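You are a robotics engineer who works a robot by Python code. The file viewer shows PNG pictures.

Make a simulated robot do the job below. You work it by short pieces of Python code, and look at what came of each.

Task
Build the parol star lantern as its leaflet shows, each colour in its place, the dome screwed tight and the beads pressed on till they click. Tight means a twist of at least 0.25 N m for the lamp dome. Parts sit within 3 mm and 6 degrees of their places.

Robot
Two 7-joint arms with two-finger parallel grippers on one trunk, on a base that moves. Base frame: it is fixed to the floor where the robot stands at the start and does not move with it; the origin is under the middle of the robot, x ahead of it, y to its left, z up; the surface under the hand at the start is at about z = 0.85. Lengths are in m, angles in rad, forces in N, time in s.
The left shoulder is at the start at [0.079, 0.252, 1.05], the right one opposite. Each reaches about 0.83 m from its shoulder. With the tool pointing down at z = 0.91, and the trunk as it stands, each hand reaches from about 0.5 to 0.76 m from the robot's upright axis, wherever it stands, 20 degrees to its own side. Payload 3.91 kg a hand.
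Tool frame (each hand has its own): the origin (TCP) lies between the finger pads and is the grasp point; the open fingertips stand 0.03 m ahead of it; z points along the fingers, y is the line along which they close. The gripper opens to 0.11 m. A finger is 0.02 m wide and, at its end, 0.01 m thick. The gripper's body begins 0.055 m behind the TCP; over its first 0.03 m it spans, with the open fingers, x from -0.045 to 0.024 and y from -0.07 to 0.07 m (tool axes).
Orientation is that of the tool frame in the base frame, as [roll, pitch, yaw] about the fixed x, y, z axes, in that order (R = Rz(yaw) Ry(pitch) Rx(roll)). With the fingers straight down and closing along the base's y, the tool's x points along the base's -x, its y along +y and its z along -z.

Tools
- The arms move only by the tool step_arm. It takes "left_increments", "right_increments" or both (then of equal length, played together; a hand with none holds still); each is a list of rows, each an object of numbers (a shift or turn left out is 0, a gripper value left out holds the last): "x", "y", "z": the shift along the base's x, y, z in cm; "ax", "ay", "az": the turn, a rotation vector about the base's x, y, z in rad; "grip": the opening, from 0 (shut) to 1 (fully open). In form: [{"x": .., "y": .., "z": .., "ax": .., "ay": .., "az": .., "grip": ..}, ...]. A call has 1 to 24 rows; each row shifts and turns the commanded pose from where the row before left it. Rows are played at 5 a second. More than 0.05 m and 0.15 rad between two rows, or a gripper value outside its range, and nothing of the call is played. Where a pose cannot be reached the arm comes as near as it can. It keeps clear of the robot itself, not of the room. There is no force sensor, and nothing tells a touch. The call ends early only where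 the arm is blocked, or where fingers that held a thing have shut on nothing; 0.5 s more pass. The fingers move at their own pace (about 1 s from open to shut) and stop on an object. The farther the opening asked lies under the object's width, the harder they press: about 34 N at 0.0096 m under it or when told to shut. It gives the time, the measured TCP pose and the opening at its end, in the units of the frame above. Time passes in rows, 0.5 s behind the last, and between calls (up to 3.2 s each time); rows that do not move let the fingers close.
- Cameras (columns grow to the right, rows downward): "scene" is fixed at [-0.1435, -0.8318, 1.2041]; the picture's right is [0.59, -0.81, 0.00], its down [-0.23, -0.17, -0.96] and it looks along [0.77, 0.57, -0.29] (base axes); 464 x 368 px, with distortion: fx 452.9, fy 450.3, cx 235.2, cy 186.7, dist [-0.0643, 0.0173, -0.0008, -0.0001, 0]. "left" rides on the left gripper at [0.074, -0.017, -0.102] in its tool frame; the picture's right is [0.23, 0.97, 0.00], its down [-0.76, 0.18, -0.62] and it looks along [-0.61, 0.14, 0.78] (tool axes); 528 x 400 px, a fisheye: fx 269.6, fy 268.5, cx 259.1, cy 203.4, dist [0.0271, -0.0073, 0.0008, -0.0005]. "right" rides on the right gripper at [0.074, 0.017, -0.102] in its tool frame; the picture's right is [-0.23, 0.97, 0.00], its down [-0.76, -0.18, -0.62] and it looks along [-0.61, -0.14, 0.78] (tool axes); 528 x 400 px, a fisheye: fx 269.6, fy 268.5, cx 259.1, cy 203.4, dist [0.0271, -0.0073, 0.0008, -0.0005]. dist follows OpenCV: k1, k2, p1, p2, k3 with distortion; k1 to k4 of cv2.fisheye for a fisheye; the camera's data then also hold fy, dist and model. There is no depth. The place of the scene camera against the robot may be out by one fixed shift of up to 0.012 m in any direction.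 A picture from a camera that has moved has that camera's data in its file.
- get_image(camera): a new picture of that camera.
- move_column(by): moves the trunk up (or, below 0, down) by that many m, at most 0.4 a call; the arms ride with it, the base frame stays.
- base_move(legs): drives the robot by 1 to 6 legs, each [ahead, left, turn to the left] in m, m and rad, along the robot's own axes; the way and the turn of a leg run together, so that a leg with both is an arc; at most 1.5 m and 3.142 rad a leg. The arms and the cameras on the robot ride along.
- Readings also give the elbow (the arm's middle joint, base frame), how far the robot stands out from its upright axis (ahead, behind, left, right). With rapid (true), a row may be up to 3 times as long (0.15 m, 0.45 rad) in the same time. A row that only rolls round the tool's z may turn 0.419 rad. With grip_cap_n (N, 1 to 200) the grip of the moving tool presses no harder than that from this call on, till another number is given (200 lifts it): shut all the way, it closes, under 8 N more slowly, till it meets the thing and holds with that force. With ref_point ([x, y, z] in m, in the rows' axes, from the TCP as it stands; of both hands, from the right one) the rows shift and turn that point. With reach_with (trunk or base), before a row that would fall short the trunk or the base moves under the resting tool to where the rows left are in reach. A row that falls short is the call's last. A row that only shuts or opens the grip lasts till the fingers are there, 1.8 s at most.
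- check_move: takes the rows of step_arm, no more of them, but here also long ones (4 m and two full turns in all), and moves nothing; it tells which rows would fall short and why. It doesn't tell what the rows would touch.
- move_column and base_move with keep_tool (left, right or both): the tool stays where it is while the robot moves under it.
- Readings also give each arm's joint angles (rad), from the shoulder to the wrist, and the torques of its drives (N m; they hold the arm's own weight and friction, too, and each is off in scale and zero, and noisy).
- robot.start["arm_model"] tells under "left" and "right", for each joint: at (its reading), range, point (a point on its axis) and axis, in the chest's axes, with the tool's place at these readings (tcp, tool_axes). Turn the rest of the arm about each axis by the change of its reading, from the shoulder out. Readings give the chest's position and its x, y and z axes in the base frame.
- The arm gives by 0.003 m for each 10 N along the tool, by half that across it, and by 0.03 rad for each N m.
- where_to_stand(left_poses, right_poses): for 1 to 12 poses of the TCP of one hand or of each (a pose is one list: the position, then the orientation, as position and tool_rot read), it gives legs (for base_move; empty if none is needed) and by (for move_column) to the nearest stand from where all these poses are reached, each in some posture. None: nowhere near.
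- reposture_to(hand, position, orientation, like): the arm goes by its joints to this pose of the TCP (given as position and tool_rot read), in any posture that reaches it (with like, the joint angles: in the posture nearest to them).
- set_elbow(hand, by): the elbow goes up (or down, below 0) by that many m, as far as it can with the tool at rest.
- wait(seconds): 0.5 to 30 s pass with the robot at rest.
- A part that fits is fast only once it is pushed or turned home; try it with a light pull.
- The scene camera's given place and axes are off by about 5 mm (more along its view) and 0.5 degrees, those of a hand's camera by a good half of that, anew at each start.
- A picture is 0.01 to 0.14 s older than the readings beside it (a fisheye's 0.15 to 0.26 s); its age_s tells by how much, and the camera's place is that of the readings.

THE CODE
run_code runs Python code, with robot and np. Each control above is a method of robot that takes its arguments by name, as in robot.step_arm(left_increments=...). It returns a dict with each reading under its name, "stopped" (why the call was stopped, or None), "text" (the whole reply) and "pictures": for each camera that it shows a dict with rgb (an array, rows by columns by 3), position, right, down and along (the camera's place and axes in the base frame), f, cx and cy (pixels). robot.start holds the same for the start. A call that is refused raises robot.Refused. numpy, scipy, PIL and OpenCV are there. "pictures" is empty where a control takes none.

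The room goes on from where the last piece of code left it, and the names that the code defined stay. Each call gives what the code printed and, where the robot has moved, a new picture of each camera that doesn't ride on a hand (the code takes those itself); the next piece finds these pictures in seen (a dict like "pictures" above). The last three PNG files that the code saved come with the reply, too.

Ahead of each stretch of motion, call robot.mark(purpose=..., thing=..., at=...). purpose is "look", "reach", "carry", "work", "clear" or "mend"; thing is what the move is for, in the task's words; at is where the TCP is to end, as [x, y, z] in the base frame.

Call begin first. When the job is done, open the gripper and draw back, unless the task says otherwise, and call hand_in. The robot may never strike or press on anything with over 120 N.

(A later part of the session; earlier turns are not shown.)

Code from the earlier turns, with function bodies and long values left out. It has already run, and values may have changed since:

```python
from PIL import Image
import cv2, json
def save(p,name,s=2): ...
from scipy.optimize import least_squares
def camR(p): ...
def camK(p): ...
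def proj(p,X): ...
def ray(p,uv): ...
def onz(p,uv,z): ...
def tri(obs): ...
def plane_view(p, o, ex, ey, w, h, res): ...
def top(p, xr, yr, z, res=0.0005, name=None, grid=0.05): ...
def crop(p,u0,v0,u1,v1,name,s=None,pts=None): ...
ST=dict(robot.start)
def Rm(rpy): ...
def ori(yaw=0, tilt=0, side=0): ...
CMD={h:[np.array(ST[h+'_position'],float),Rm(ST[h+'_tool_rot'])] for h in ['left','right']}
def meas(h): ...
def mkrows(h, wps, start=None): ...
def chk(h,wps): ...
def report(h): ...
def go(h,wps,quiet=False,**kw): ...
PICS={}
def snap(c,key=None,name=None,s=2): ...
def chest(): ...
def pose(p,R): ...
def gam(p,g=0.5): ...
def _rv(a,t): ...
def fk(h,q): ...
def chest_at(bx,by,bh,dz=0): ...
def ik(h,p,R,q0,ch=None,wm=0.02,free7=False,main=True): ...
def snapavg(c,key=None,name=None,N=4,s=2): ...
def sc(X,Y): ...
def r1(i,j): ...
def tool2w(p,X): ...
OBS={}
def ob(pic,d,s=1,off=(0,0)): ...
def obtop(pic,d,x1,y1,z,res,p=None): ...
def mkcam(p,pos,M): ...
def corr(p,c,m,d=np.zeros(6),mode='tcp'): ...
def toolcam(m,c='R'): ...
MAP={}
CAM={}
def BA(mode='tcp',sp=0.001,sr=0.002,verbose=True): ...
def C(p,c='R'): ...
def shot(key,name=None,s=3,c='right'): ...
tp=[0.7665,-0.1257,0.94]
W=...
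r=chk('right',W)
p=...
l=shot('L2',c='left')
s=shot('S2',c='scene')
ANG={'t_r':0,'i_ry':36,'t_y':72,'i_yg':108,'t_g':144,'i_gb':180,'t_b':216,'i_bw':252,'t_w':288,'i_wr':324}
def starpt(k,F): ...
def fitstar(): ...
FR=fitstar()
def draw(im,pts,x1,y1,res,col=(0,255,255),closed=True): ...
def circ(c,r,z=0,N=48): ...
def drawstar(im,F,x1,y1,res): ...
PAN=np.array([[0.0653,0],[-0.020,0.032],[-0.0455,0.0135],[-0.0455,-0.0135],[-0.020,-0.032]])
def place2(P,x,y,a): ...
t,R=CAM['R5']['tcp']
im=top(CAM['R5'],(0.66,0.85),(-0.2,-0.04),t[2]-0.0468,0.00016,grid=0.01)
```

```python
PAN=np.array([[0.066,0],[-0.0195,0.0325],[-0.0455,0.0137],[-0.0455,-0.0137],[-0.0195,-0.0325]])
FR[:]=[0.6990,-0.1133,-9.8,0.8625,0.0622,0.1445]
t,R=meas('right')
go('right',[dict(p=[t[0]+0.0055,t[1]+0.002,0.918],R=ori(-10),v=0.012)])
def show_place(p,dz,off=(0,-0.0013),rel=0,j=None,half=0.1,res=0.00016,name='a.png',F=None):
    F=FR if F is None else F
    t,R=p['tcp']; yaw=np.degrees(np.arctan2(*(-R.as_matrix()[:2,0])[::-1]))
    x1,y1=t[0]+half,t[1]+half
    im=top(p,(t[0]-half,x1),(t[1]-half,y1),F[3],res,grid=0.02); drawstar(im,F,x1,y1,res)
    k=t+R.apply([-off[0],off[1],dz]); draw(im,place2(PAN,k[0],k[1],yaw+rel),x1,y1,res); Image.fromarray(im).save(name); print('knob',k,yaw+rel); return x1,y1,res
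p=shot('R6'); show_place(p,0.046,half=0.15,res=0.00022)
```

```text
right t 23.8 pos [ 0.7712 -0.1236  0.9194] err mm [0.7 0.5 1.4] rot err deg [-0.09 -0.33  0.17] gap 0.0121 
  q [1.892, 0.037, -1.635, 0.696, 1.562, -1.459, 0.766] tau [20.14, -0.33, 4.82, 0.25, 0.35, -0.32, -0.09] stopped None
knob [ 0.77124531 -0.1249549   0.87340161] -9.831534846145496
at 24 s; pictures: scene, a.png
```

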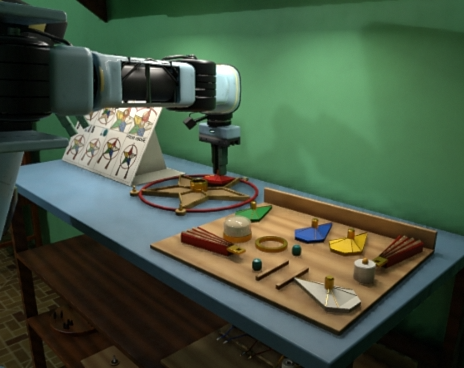

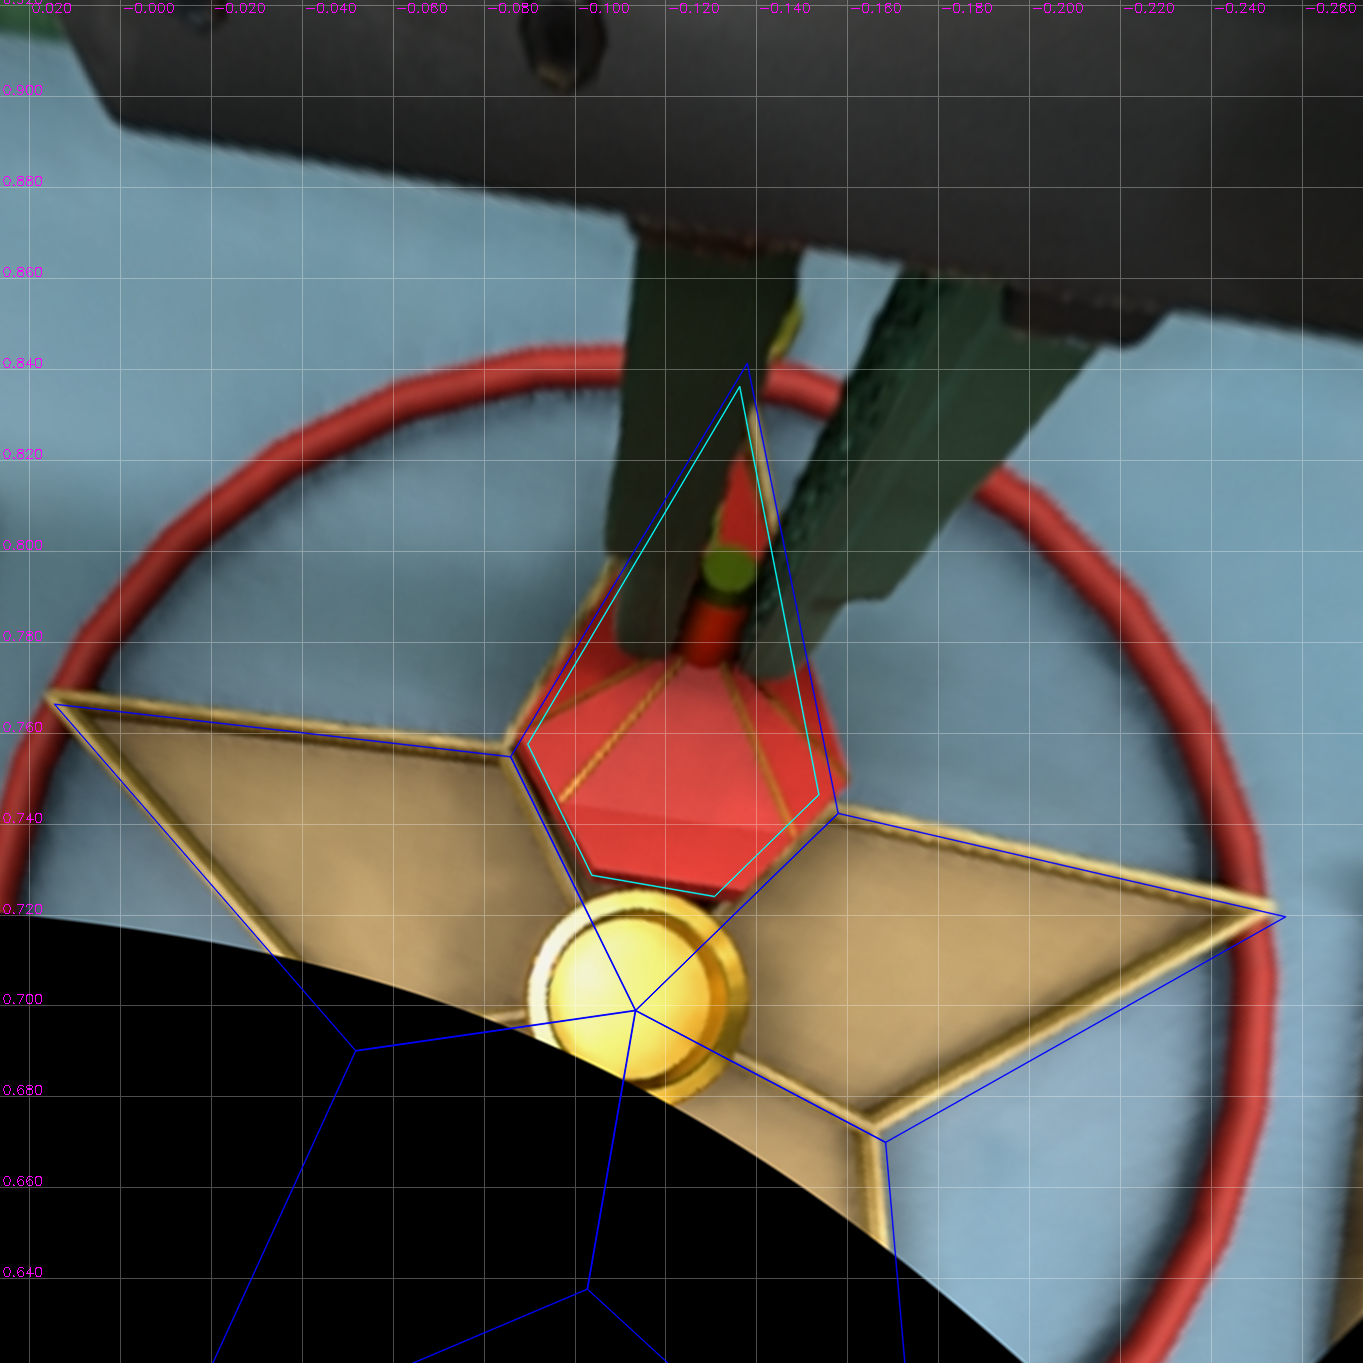

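```python
go('right',[dict(p=[0.7703,-0.1229,0.9082],v=0.005)])
p=shot('R7'); show_place(p,0.046,half=0.15,res=0.00022)
crop(p,170,50,350,240,'b.png')
l=shot('L2',c='left'); a=crop(l,170,150,280,230,None,s=8)
s=shot('S2',c='scene'); b=crop(s,160,150,270,205,None,s=8); Image.fromarray(np.vstack([a[::-1,::-1],b])).save('c.png')
```

```text
right t 24.8 pos [ 0.7694 -0.1232  0.9078] err mm [-0.9 -0.3 -0.4] rot err deg [-0.22 -0.08  0.05] gap 0.0121 
  q [1.874, 0.024, -1.637, 0.674, 1.557, -1.45, 0.757] tau [21.13, -1.63, 5.38, 0.12, 0.19, 0.3, -0.13] stopped None
knob [ 0.76923753 -0.12465912  0.86180506] -9.946126405171672
at 25 s; pictures: scene, a.png, b.png, c.png
```

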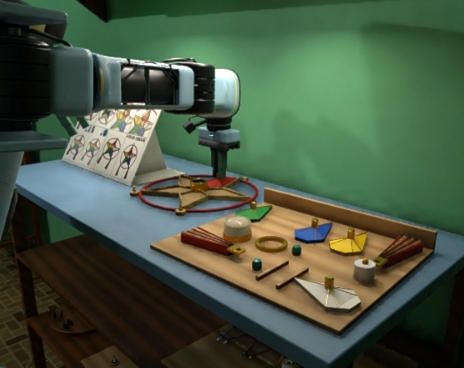

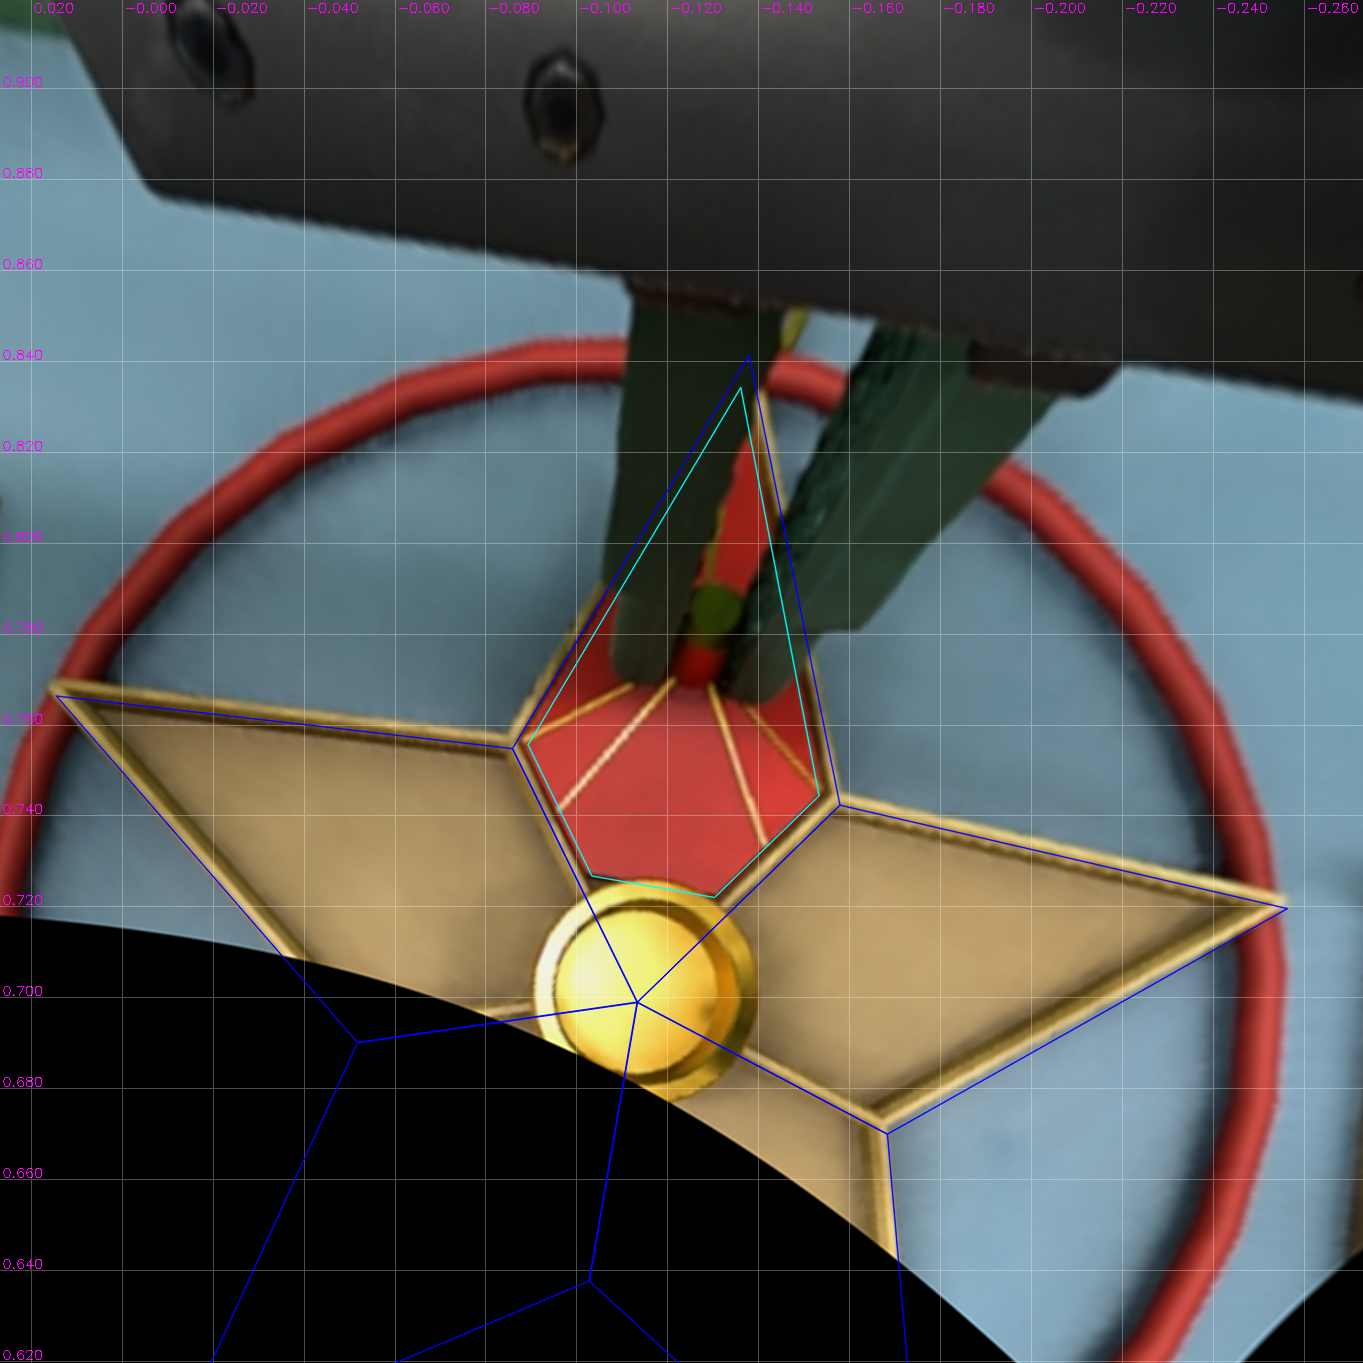

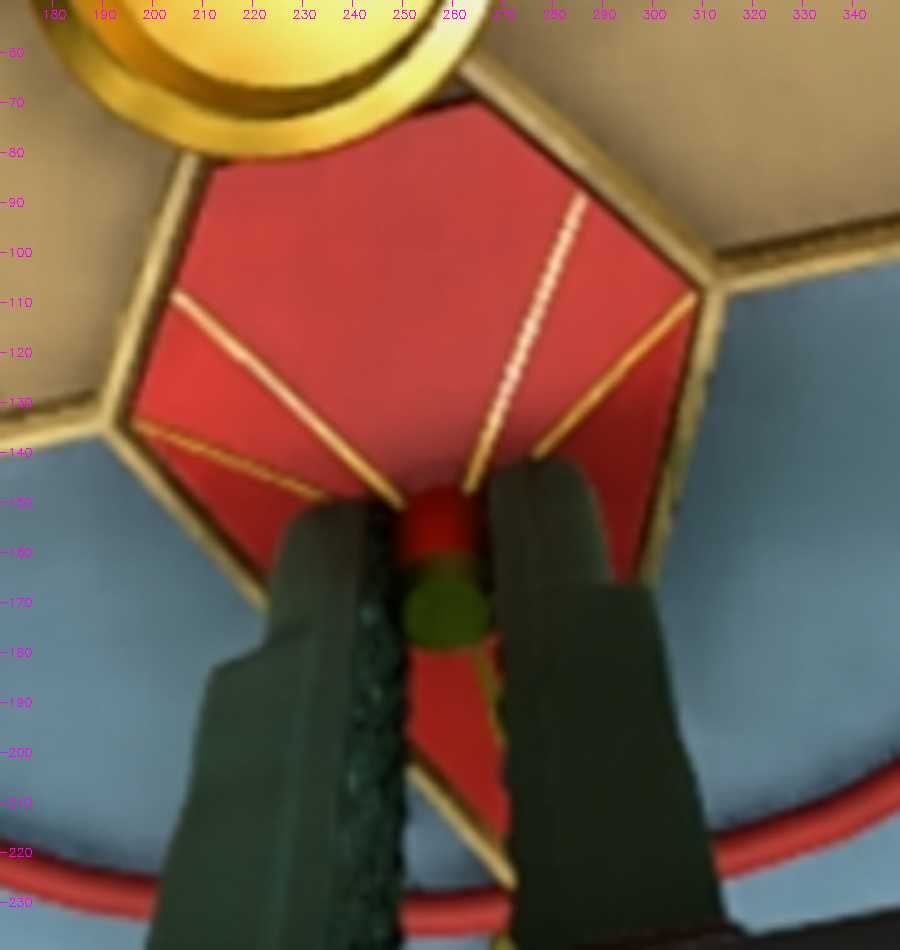

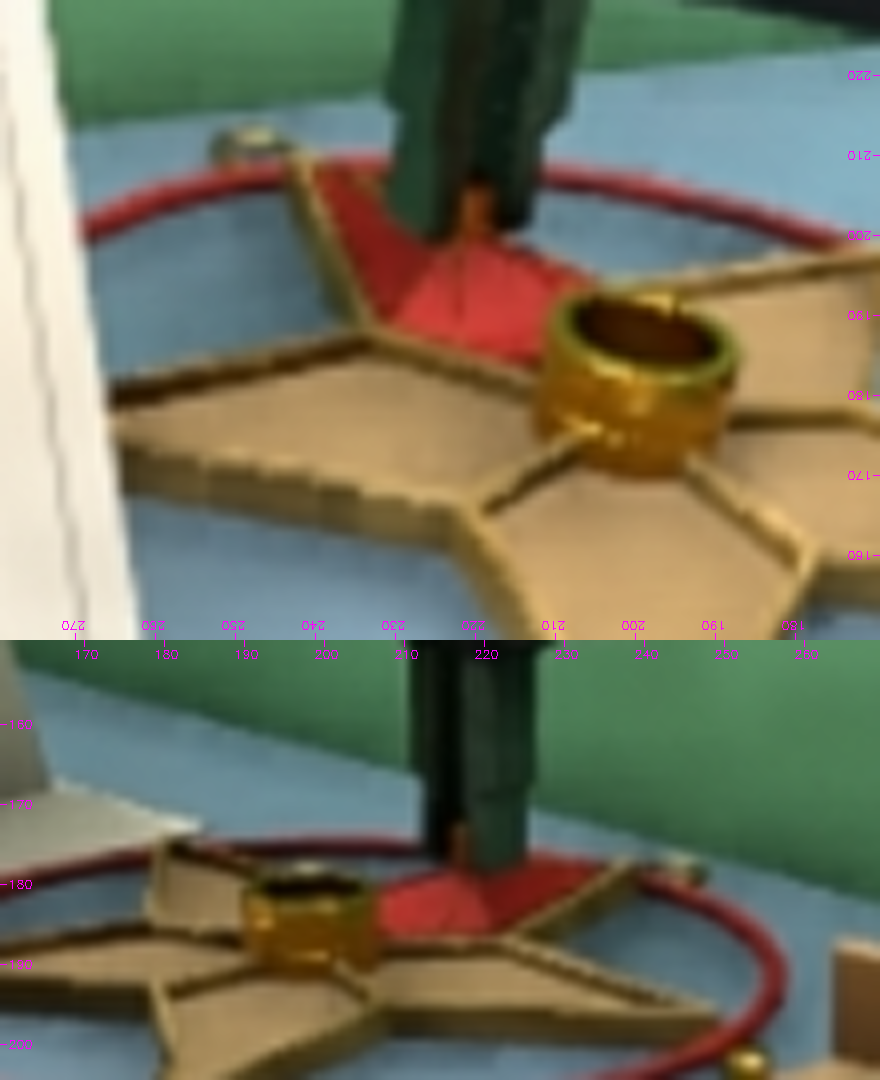

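```python
robot.mark(purpose='clear',thing='red point',at=[0.768,-0.125,0.945])
go('right',[dict(g=0.034,n=1)],quiet=True)
p=shot('R8'); crop(p,170,50,350,240,'a.png')
def grasp_pose(k,yaw,z,off=(0,-0.0011)):
    R=ori(yaw); o=R.apply([-off[0],off[1],0]); return np.array([k[0]-o[0],k[1]-o[1],z]),R
tp,tR=grasp_pose(MAP['yk'],-7.3,0.9085)
W1=[dict(p=[0.769,-0.124,0.94],v=0.017)]
W2=[dict(p=[0.75,-0.17,0.955],v=0.03),dict(p=tp+[0.006,0.02,0.042],R=tR,v=0.042),dict(p=tp+[0,0,0.022],v=0.02),dict(p=tp,v=0.011)]
r=chk('right',W1+W2)
if 'every row' in r['text']:
    robot.mark(purpose='reach',thing='yellow point',at=tp.tolist())
    go('right',W1+W2)
    p=shot('R9','b.png')
    x1,y1=tp[0]+0.09,tp[1]+0.12
    im=top(p,(tp[0]-0.09,x1),(tp[1]-0.12,y1),0.863,0.00018,grid=0.02); draw(im,place2(PAN,*MAP['yk'][:2],-7.3),x1,y1,0.00018); draw(im,place2(PAN,*MAP['bk'][:2],-7.1),x1,y1,0.00018); Image.fromarray(im).save('c.png')
```

```text
every row is in reach
right t 29.5 pos [ 0.5983 -0.5603  0.9075] err mm [-1.   0.5 -1. ] rot err deg [-0.08  0.13 -0.01] gap 0.0337 
  q [1.904, 1.192, -1.689, 1.398, 1.574, -1.384, 0.264] tau [13.49, 1.14, 7.68, 0.09, -0.01, 0.08, 0.01] stopped None
at 30 s; pictures: scene, a.png, b.png, c.png
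```

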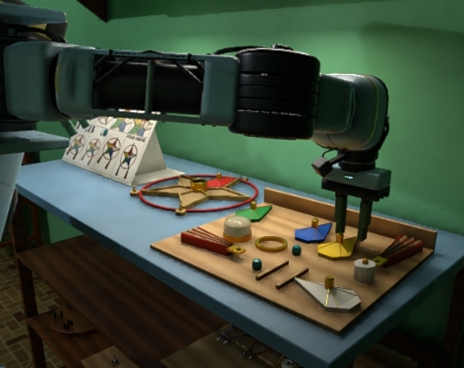

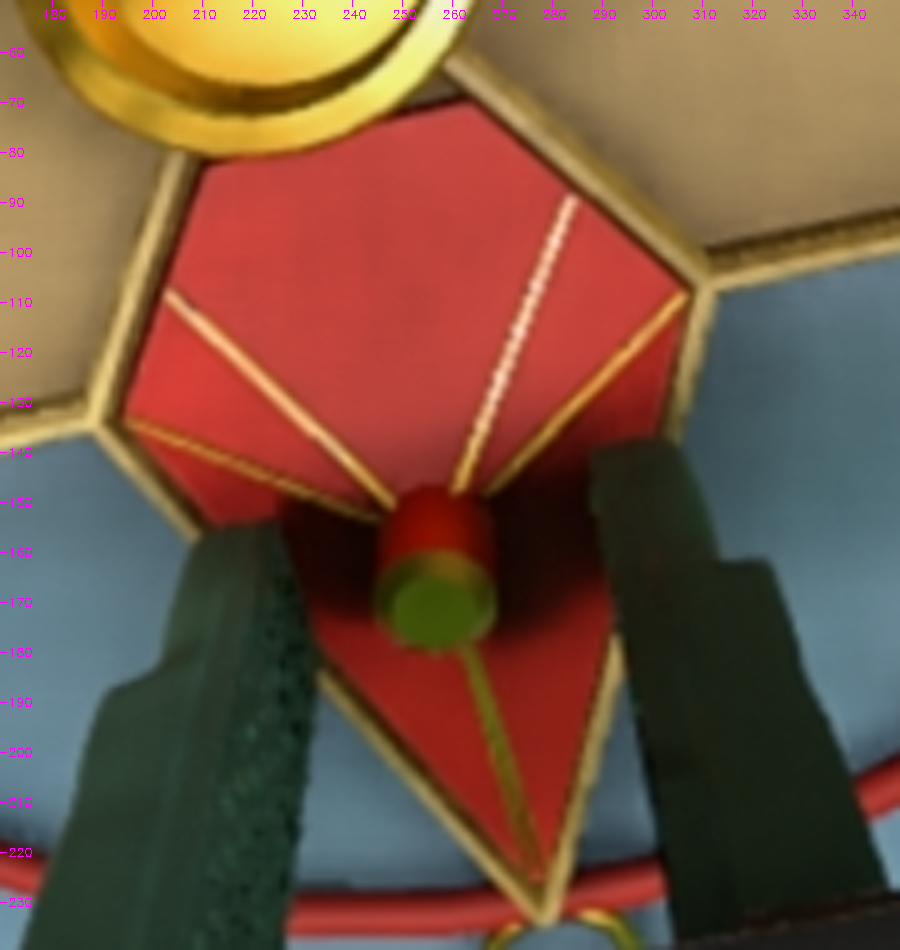

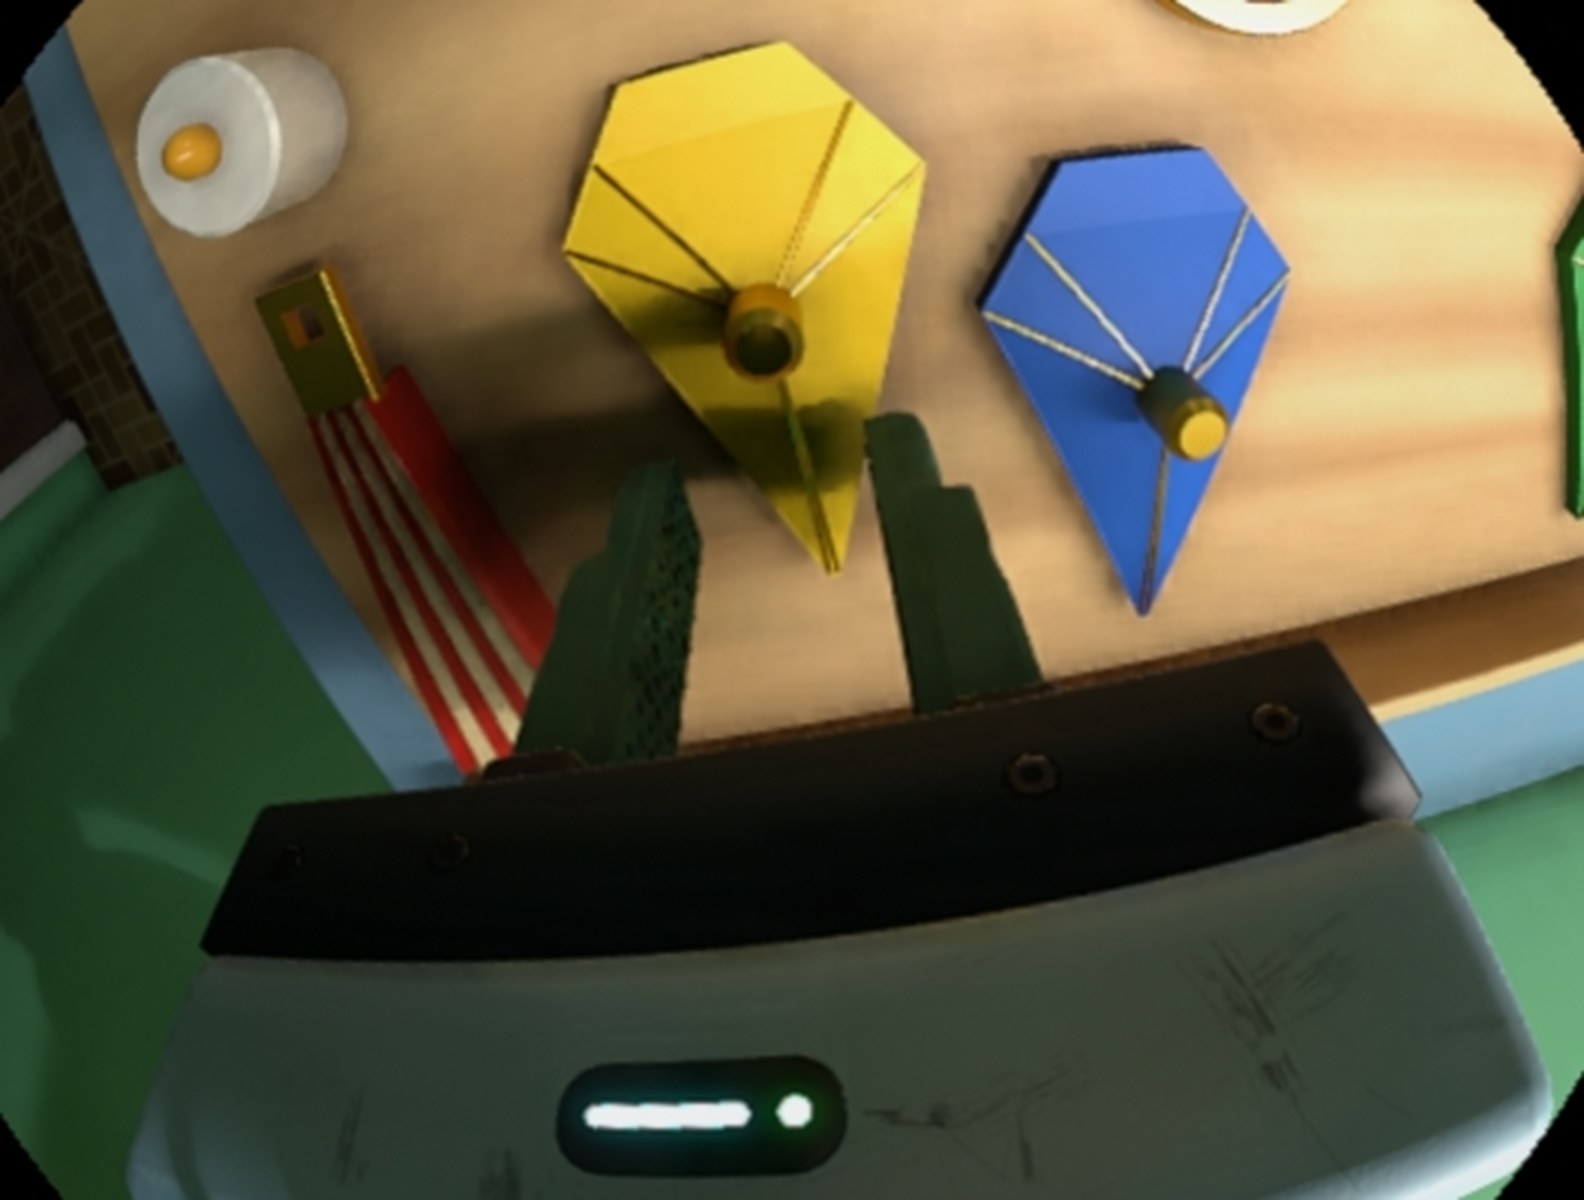

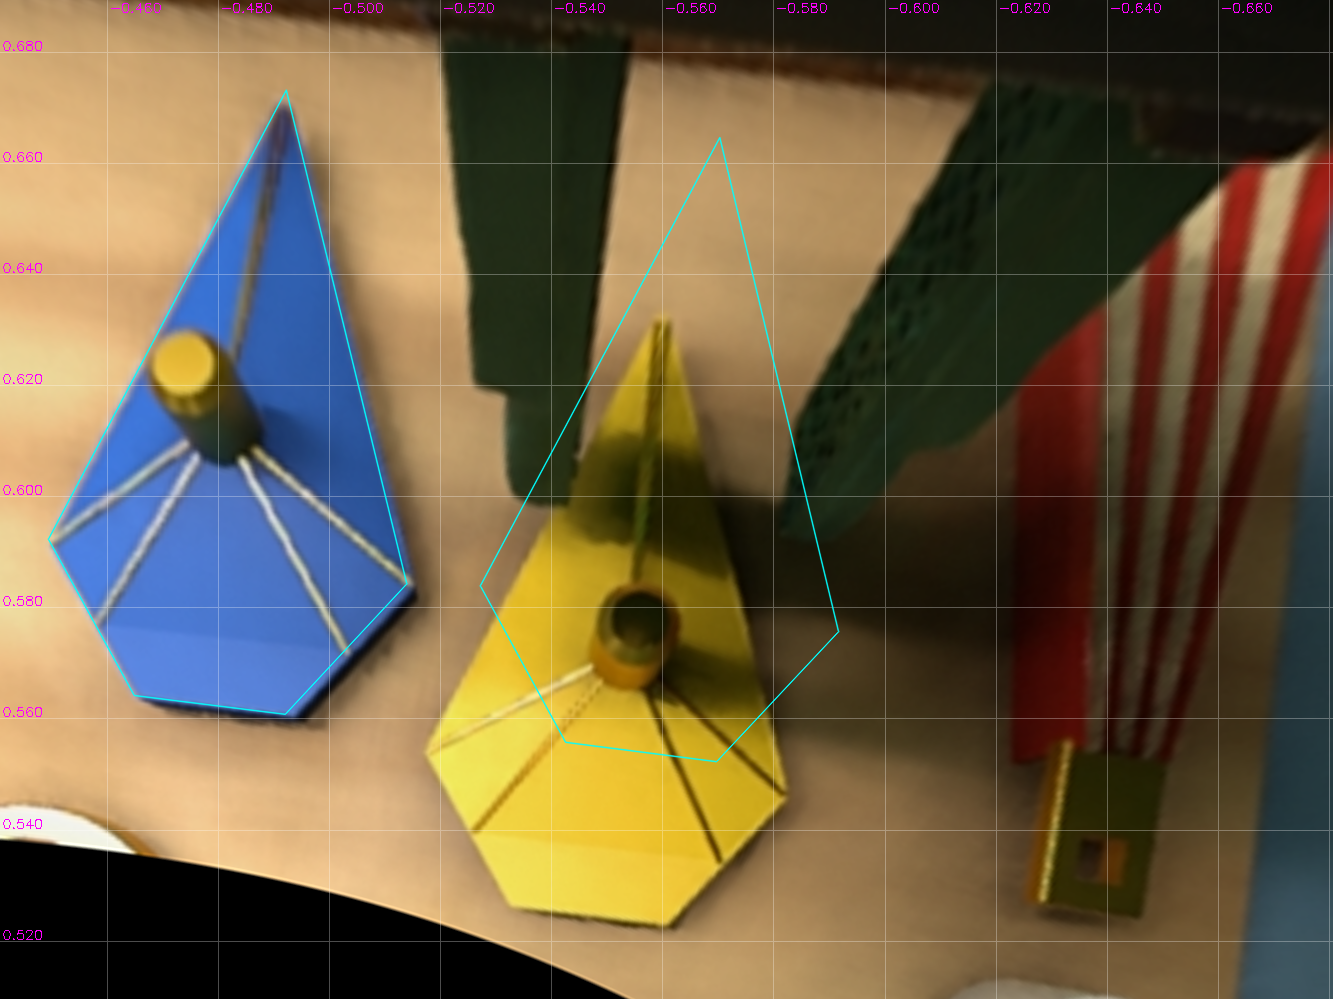

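```python
k=onz(CAM['R9'],[(763+.5)/3-.5,(346+.5)/3-.5],0.8878)[0]; print(k)
tp,tR=grasp_pose(k,-7.0,0.909)
robot.mark(purpose='mend',thing='yellow point',at=tp.tolist())
go('right',[dict(p=tp,R=tR,v=0.011)])
def show_pick(p,a,name='b.png',k=None):
    t,R=p['tcp']; k=t+R.apply([0,-0.0011,0.046]) if k is None else k
    x1,y1=t[0]+0.09,t[1]+0.1
    im=top(p,(t[0]-0.09,x1),(t[1]-0.1,y1),0.863,0.00018,grid=0.02); draw(im,place2(PAN,*k[:2],a),x1,y1,0.00018); Image.fromarray(im).save(name)
p=shot('R10'); show_pick(p,-7.0)
```

```text
[ 0.56869947 -0.55211204  0.8878    ]
right t 30.5 pos [ 0.5681 -0.5514  0.9091] err mm [-0.7 -0.4  0.1] rot err deg [-0.09  0.01 -0.31] gap 0.0337 
  q [1.899, 1.285, -1.682, 1.557, 1.546, -1.384, 0.333] tau [11.66, 0.52, 7.95, -0.35, 0.12, -0.03, -0.09] stopped None
at 31 s; pictures: scene, b.png
```

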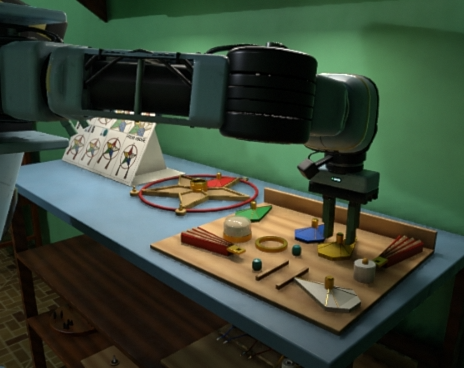

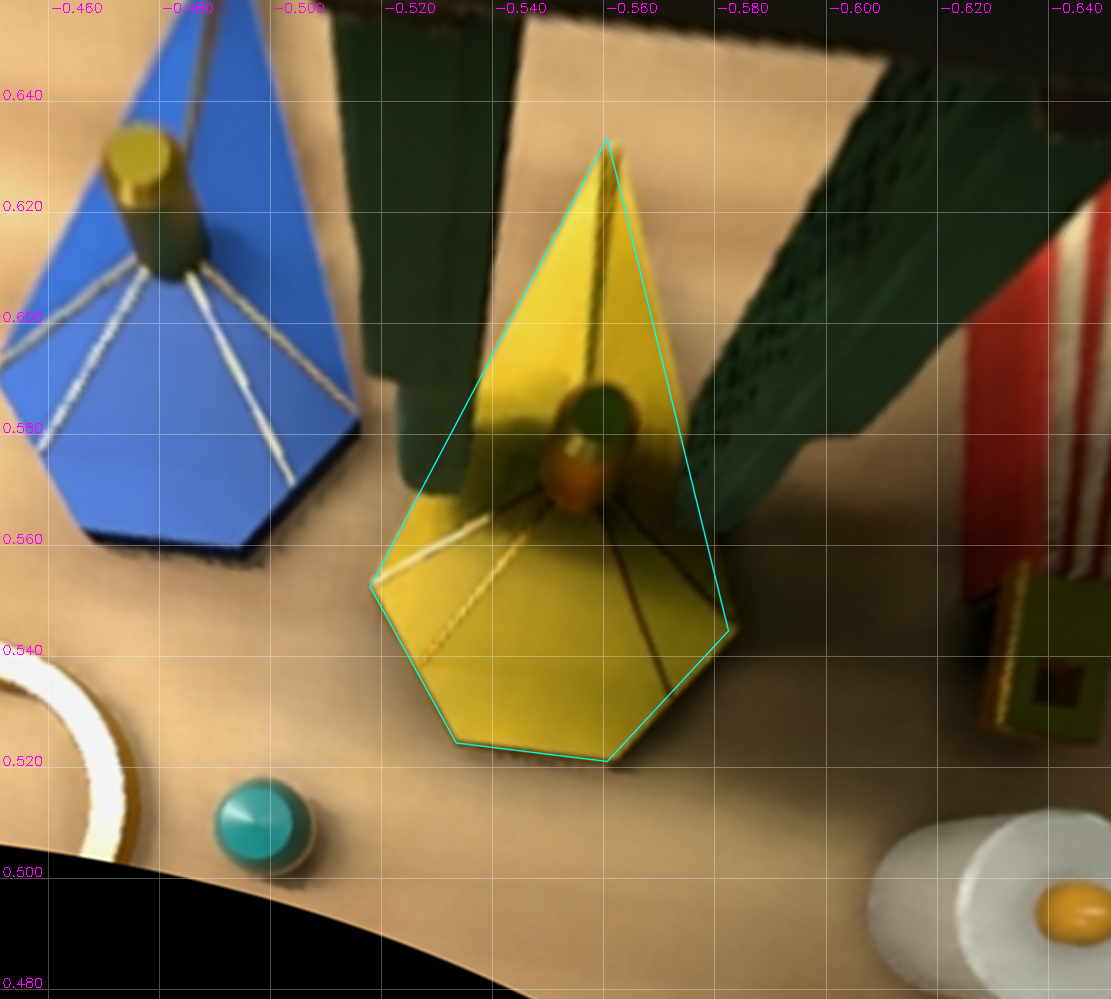

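```python
l=CAM['L1']; s=CAM['S0']
d1,d2=ray(l,np.array([[514,223],[556,490]])/2-.25); nn=np.cross(d1,d2)
for uv in [(171.4,83.8),(130.3,185.6),(150.5,136)]:
    d=ray(s,uv)[0]; t=nn@(l['position']-s['position'])/(nn@d); print(s['position']+t*d)
print(onz(CAM['R5'],np.array([[1380,366],[1389,10]])/3-.33,0.851))
print(tri([(s,(171.4,83.8)),(CAM['R0'],(1011/2-.25,624/2-.25))]))
print(tri([(s,(171.4,83.8)),(C(PICS['leaf1'],'L'),(215/2-.25,352/2-.25))]))
s=shot('S2',c='scene'); crop(s,230,90,410,260,'a.png')
t,R=meas('right'); print(np.linalg.norm(t+[0,0,.15]-s['position']),proj(s,[t+[0,0,h] for h in (0,.05,.1,.15,.2,.25)]))
```

```text
[0.77892021 0.04541215 1.11315536]
[0.63015019 0.06919038 0.8521469 ]
[0.70237305 0.05733926 0.97773653]
[[0.81807131 0.03980027 0.851     ]
 [0.71744807 0.05441264 0.851     ]]
(array([0.79489115, 0.05894909, 1.11268545]), [array([ 0.5, -0.4]), array([ 0.3, -0.6])])
(array([0.77989537, 0.04686684, 1.10472224]), [array([-0. ,  3.1]), array([-0.9,  5.6])])
0.7793621488413283 [[339.3165396  222.11150803]
 [341.2580754  195.34419999]
 [343.22305506 167.54948981]
 [345.2071858  138.70954663]
 [347.20603429 108.81098086]
 [349.21528419  77.84477499]]
at 31 s; pictures: a.png
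```

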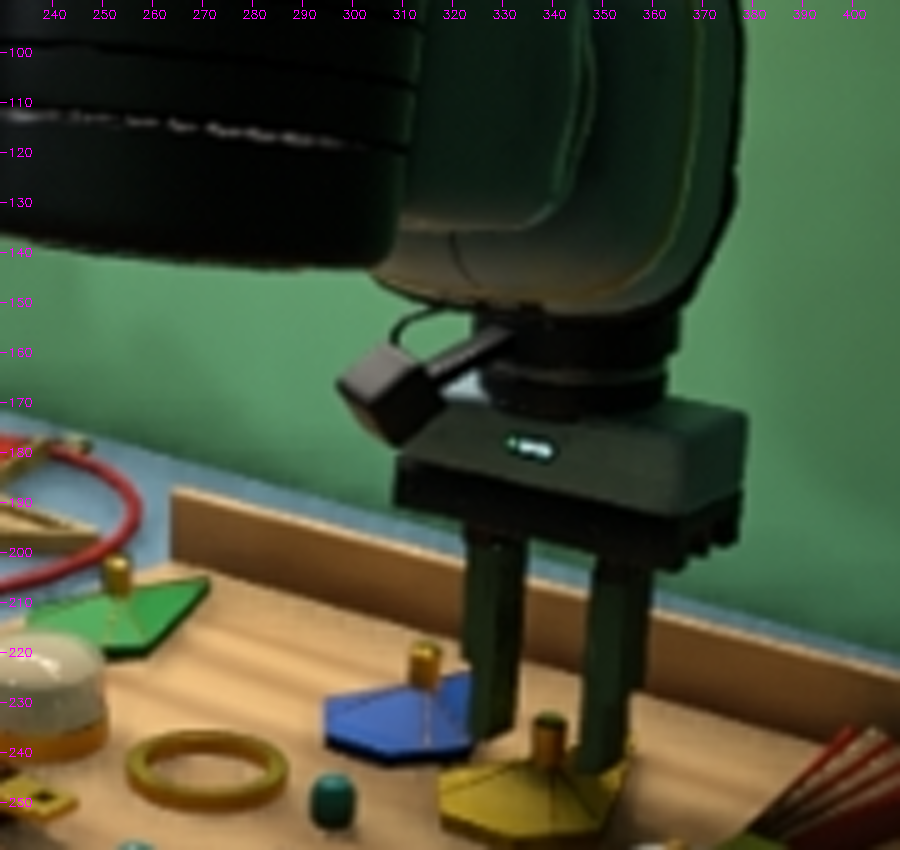

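```python
FR[:2]=[0.7003,-0.1128]
def pocket(j,r=0.0707): a=FR[2]+72*j; return np.array([FR[0]+r*np.cos(np.radians(a)),FR[1]+r*np.sin(np.radians(a))]),a
def arc(p0,y0,p1,y1,zc=0.965,up=0.025,dn=0.022,v=0.04,w=0.135,vd=0.012):
    # lift, swing across while turning, come down
    p0=np.array(p0,float); p1=np.array(p1,float); W=[dict(p=p0+[0,0,up],R=ori(y0),v=0.014)]
    d=np.linalg.norm((p1-p0)[:2]); n=int(max(np.ceil(d/v*1.3),np.ceil(abs(np.radians(y1-y0))/w),4))
    za,zb=p0[2]+up,p1[2]+dn
    for i in range(1,n+1):
        u=i/n; s=0.4*u+0.6*(3*u*u-2*u**3); p=p0+(p1-p0)*s; zl=za+(zb-za)*u
        p[2]=zl+max(0,zc-zl)*min(1,np.sin(np.pi*u)*1.8); W.append(dict(p=p,R=ori(y0+(y1-y0)*u),v=0.049,w=0.149))
    W.append(dict(p=p1,R=ori(y1),v=vd)); return W
def cyaw(h='right'): M=CMD[h][1].as_matrix(); return np.degrees(np.arctan2(-M[1,0],-M[0,0]))
def ok(h,W):
    k=int(np.ceil(len(W)/23)); Wc=W[::k]+([W[-1]] if (len(W)-1)%k else []); return 'every row' in chk(h,Wc)['text']
go('right',[dict(g=0,n=1)],grip_cap_n=20)
p=shot('R11'); show_pick(p,-7.0)
k,a=pocket(1,0.073); tp,tR=grasp_pose(k,a,0.921)
W=arc(CMD['right'][0],cyaw(),tp,a)
if ok('right',W) and 0.006<ST['right_finger_gap']<0.014:
    robot.mark(purpose='carry',thing='yellow point',at=[*pocket(1)[0],0.908])
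    go('right',W)
    p=shot('R12','c.png'); show_place(p,0.046,half=0.15,res=0.00022)
```

```text
right t 31.9 pos [ 0.5682 -0.5514  0.909 ] err mm [-0.6 -0.4  0. ] rot err deg [-0.15 -0.04  0.15] gap 0.0114 
  q [1.899, 1.285, -1.681, 1.557, 1.548, -1.384, 0.325] tau [12.03, 1.34, 8.14, 0.04, 0.07, 0.03, -0.04] stopped None
every row is in reach
right t 36.8 pos [ 0.7328 -0.0471  0.9213] err mm [-0.6  0.6  0.3] rot err deg [ 0.27 -0.1  -0.  ] gap 0.0114 
  q [1.899, -0.03, -1.641, 0.843, 1.559, -1.466, -0.281] tau [20.86, -0.15, 5.9, 0.25, 0.0, 0.01, 0.03] stopped None
knob [ 0.73403311 -0.04749013  0.87529981] 62.19987732110274
at 37 s; pictures: scene, b.png, c.png, a.png
```

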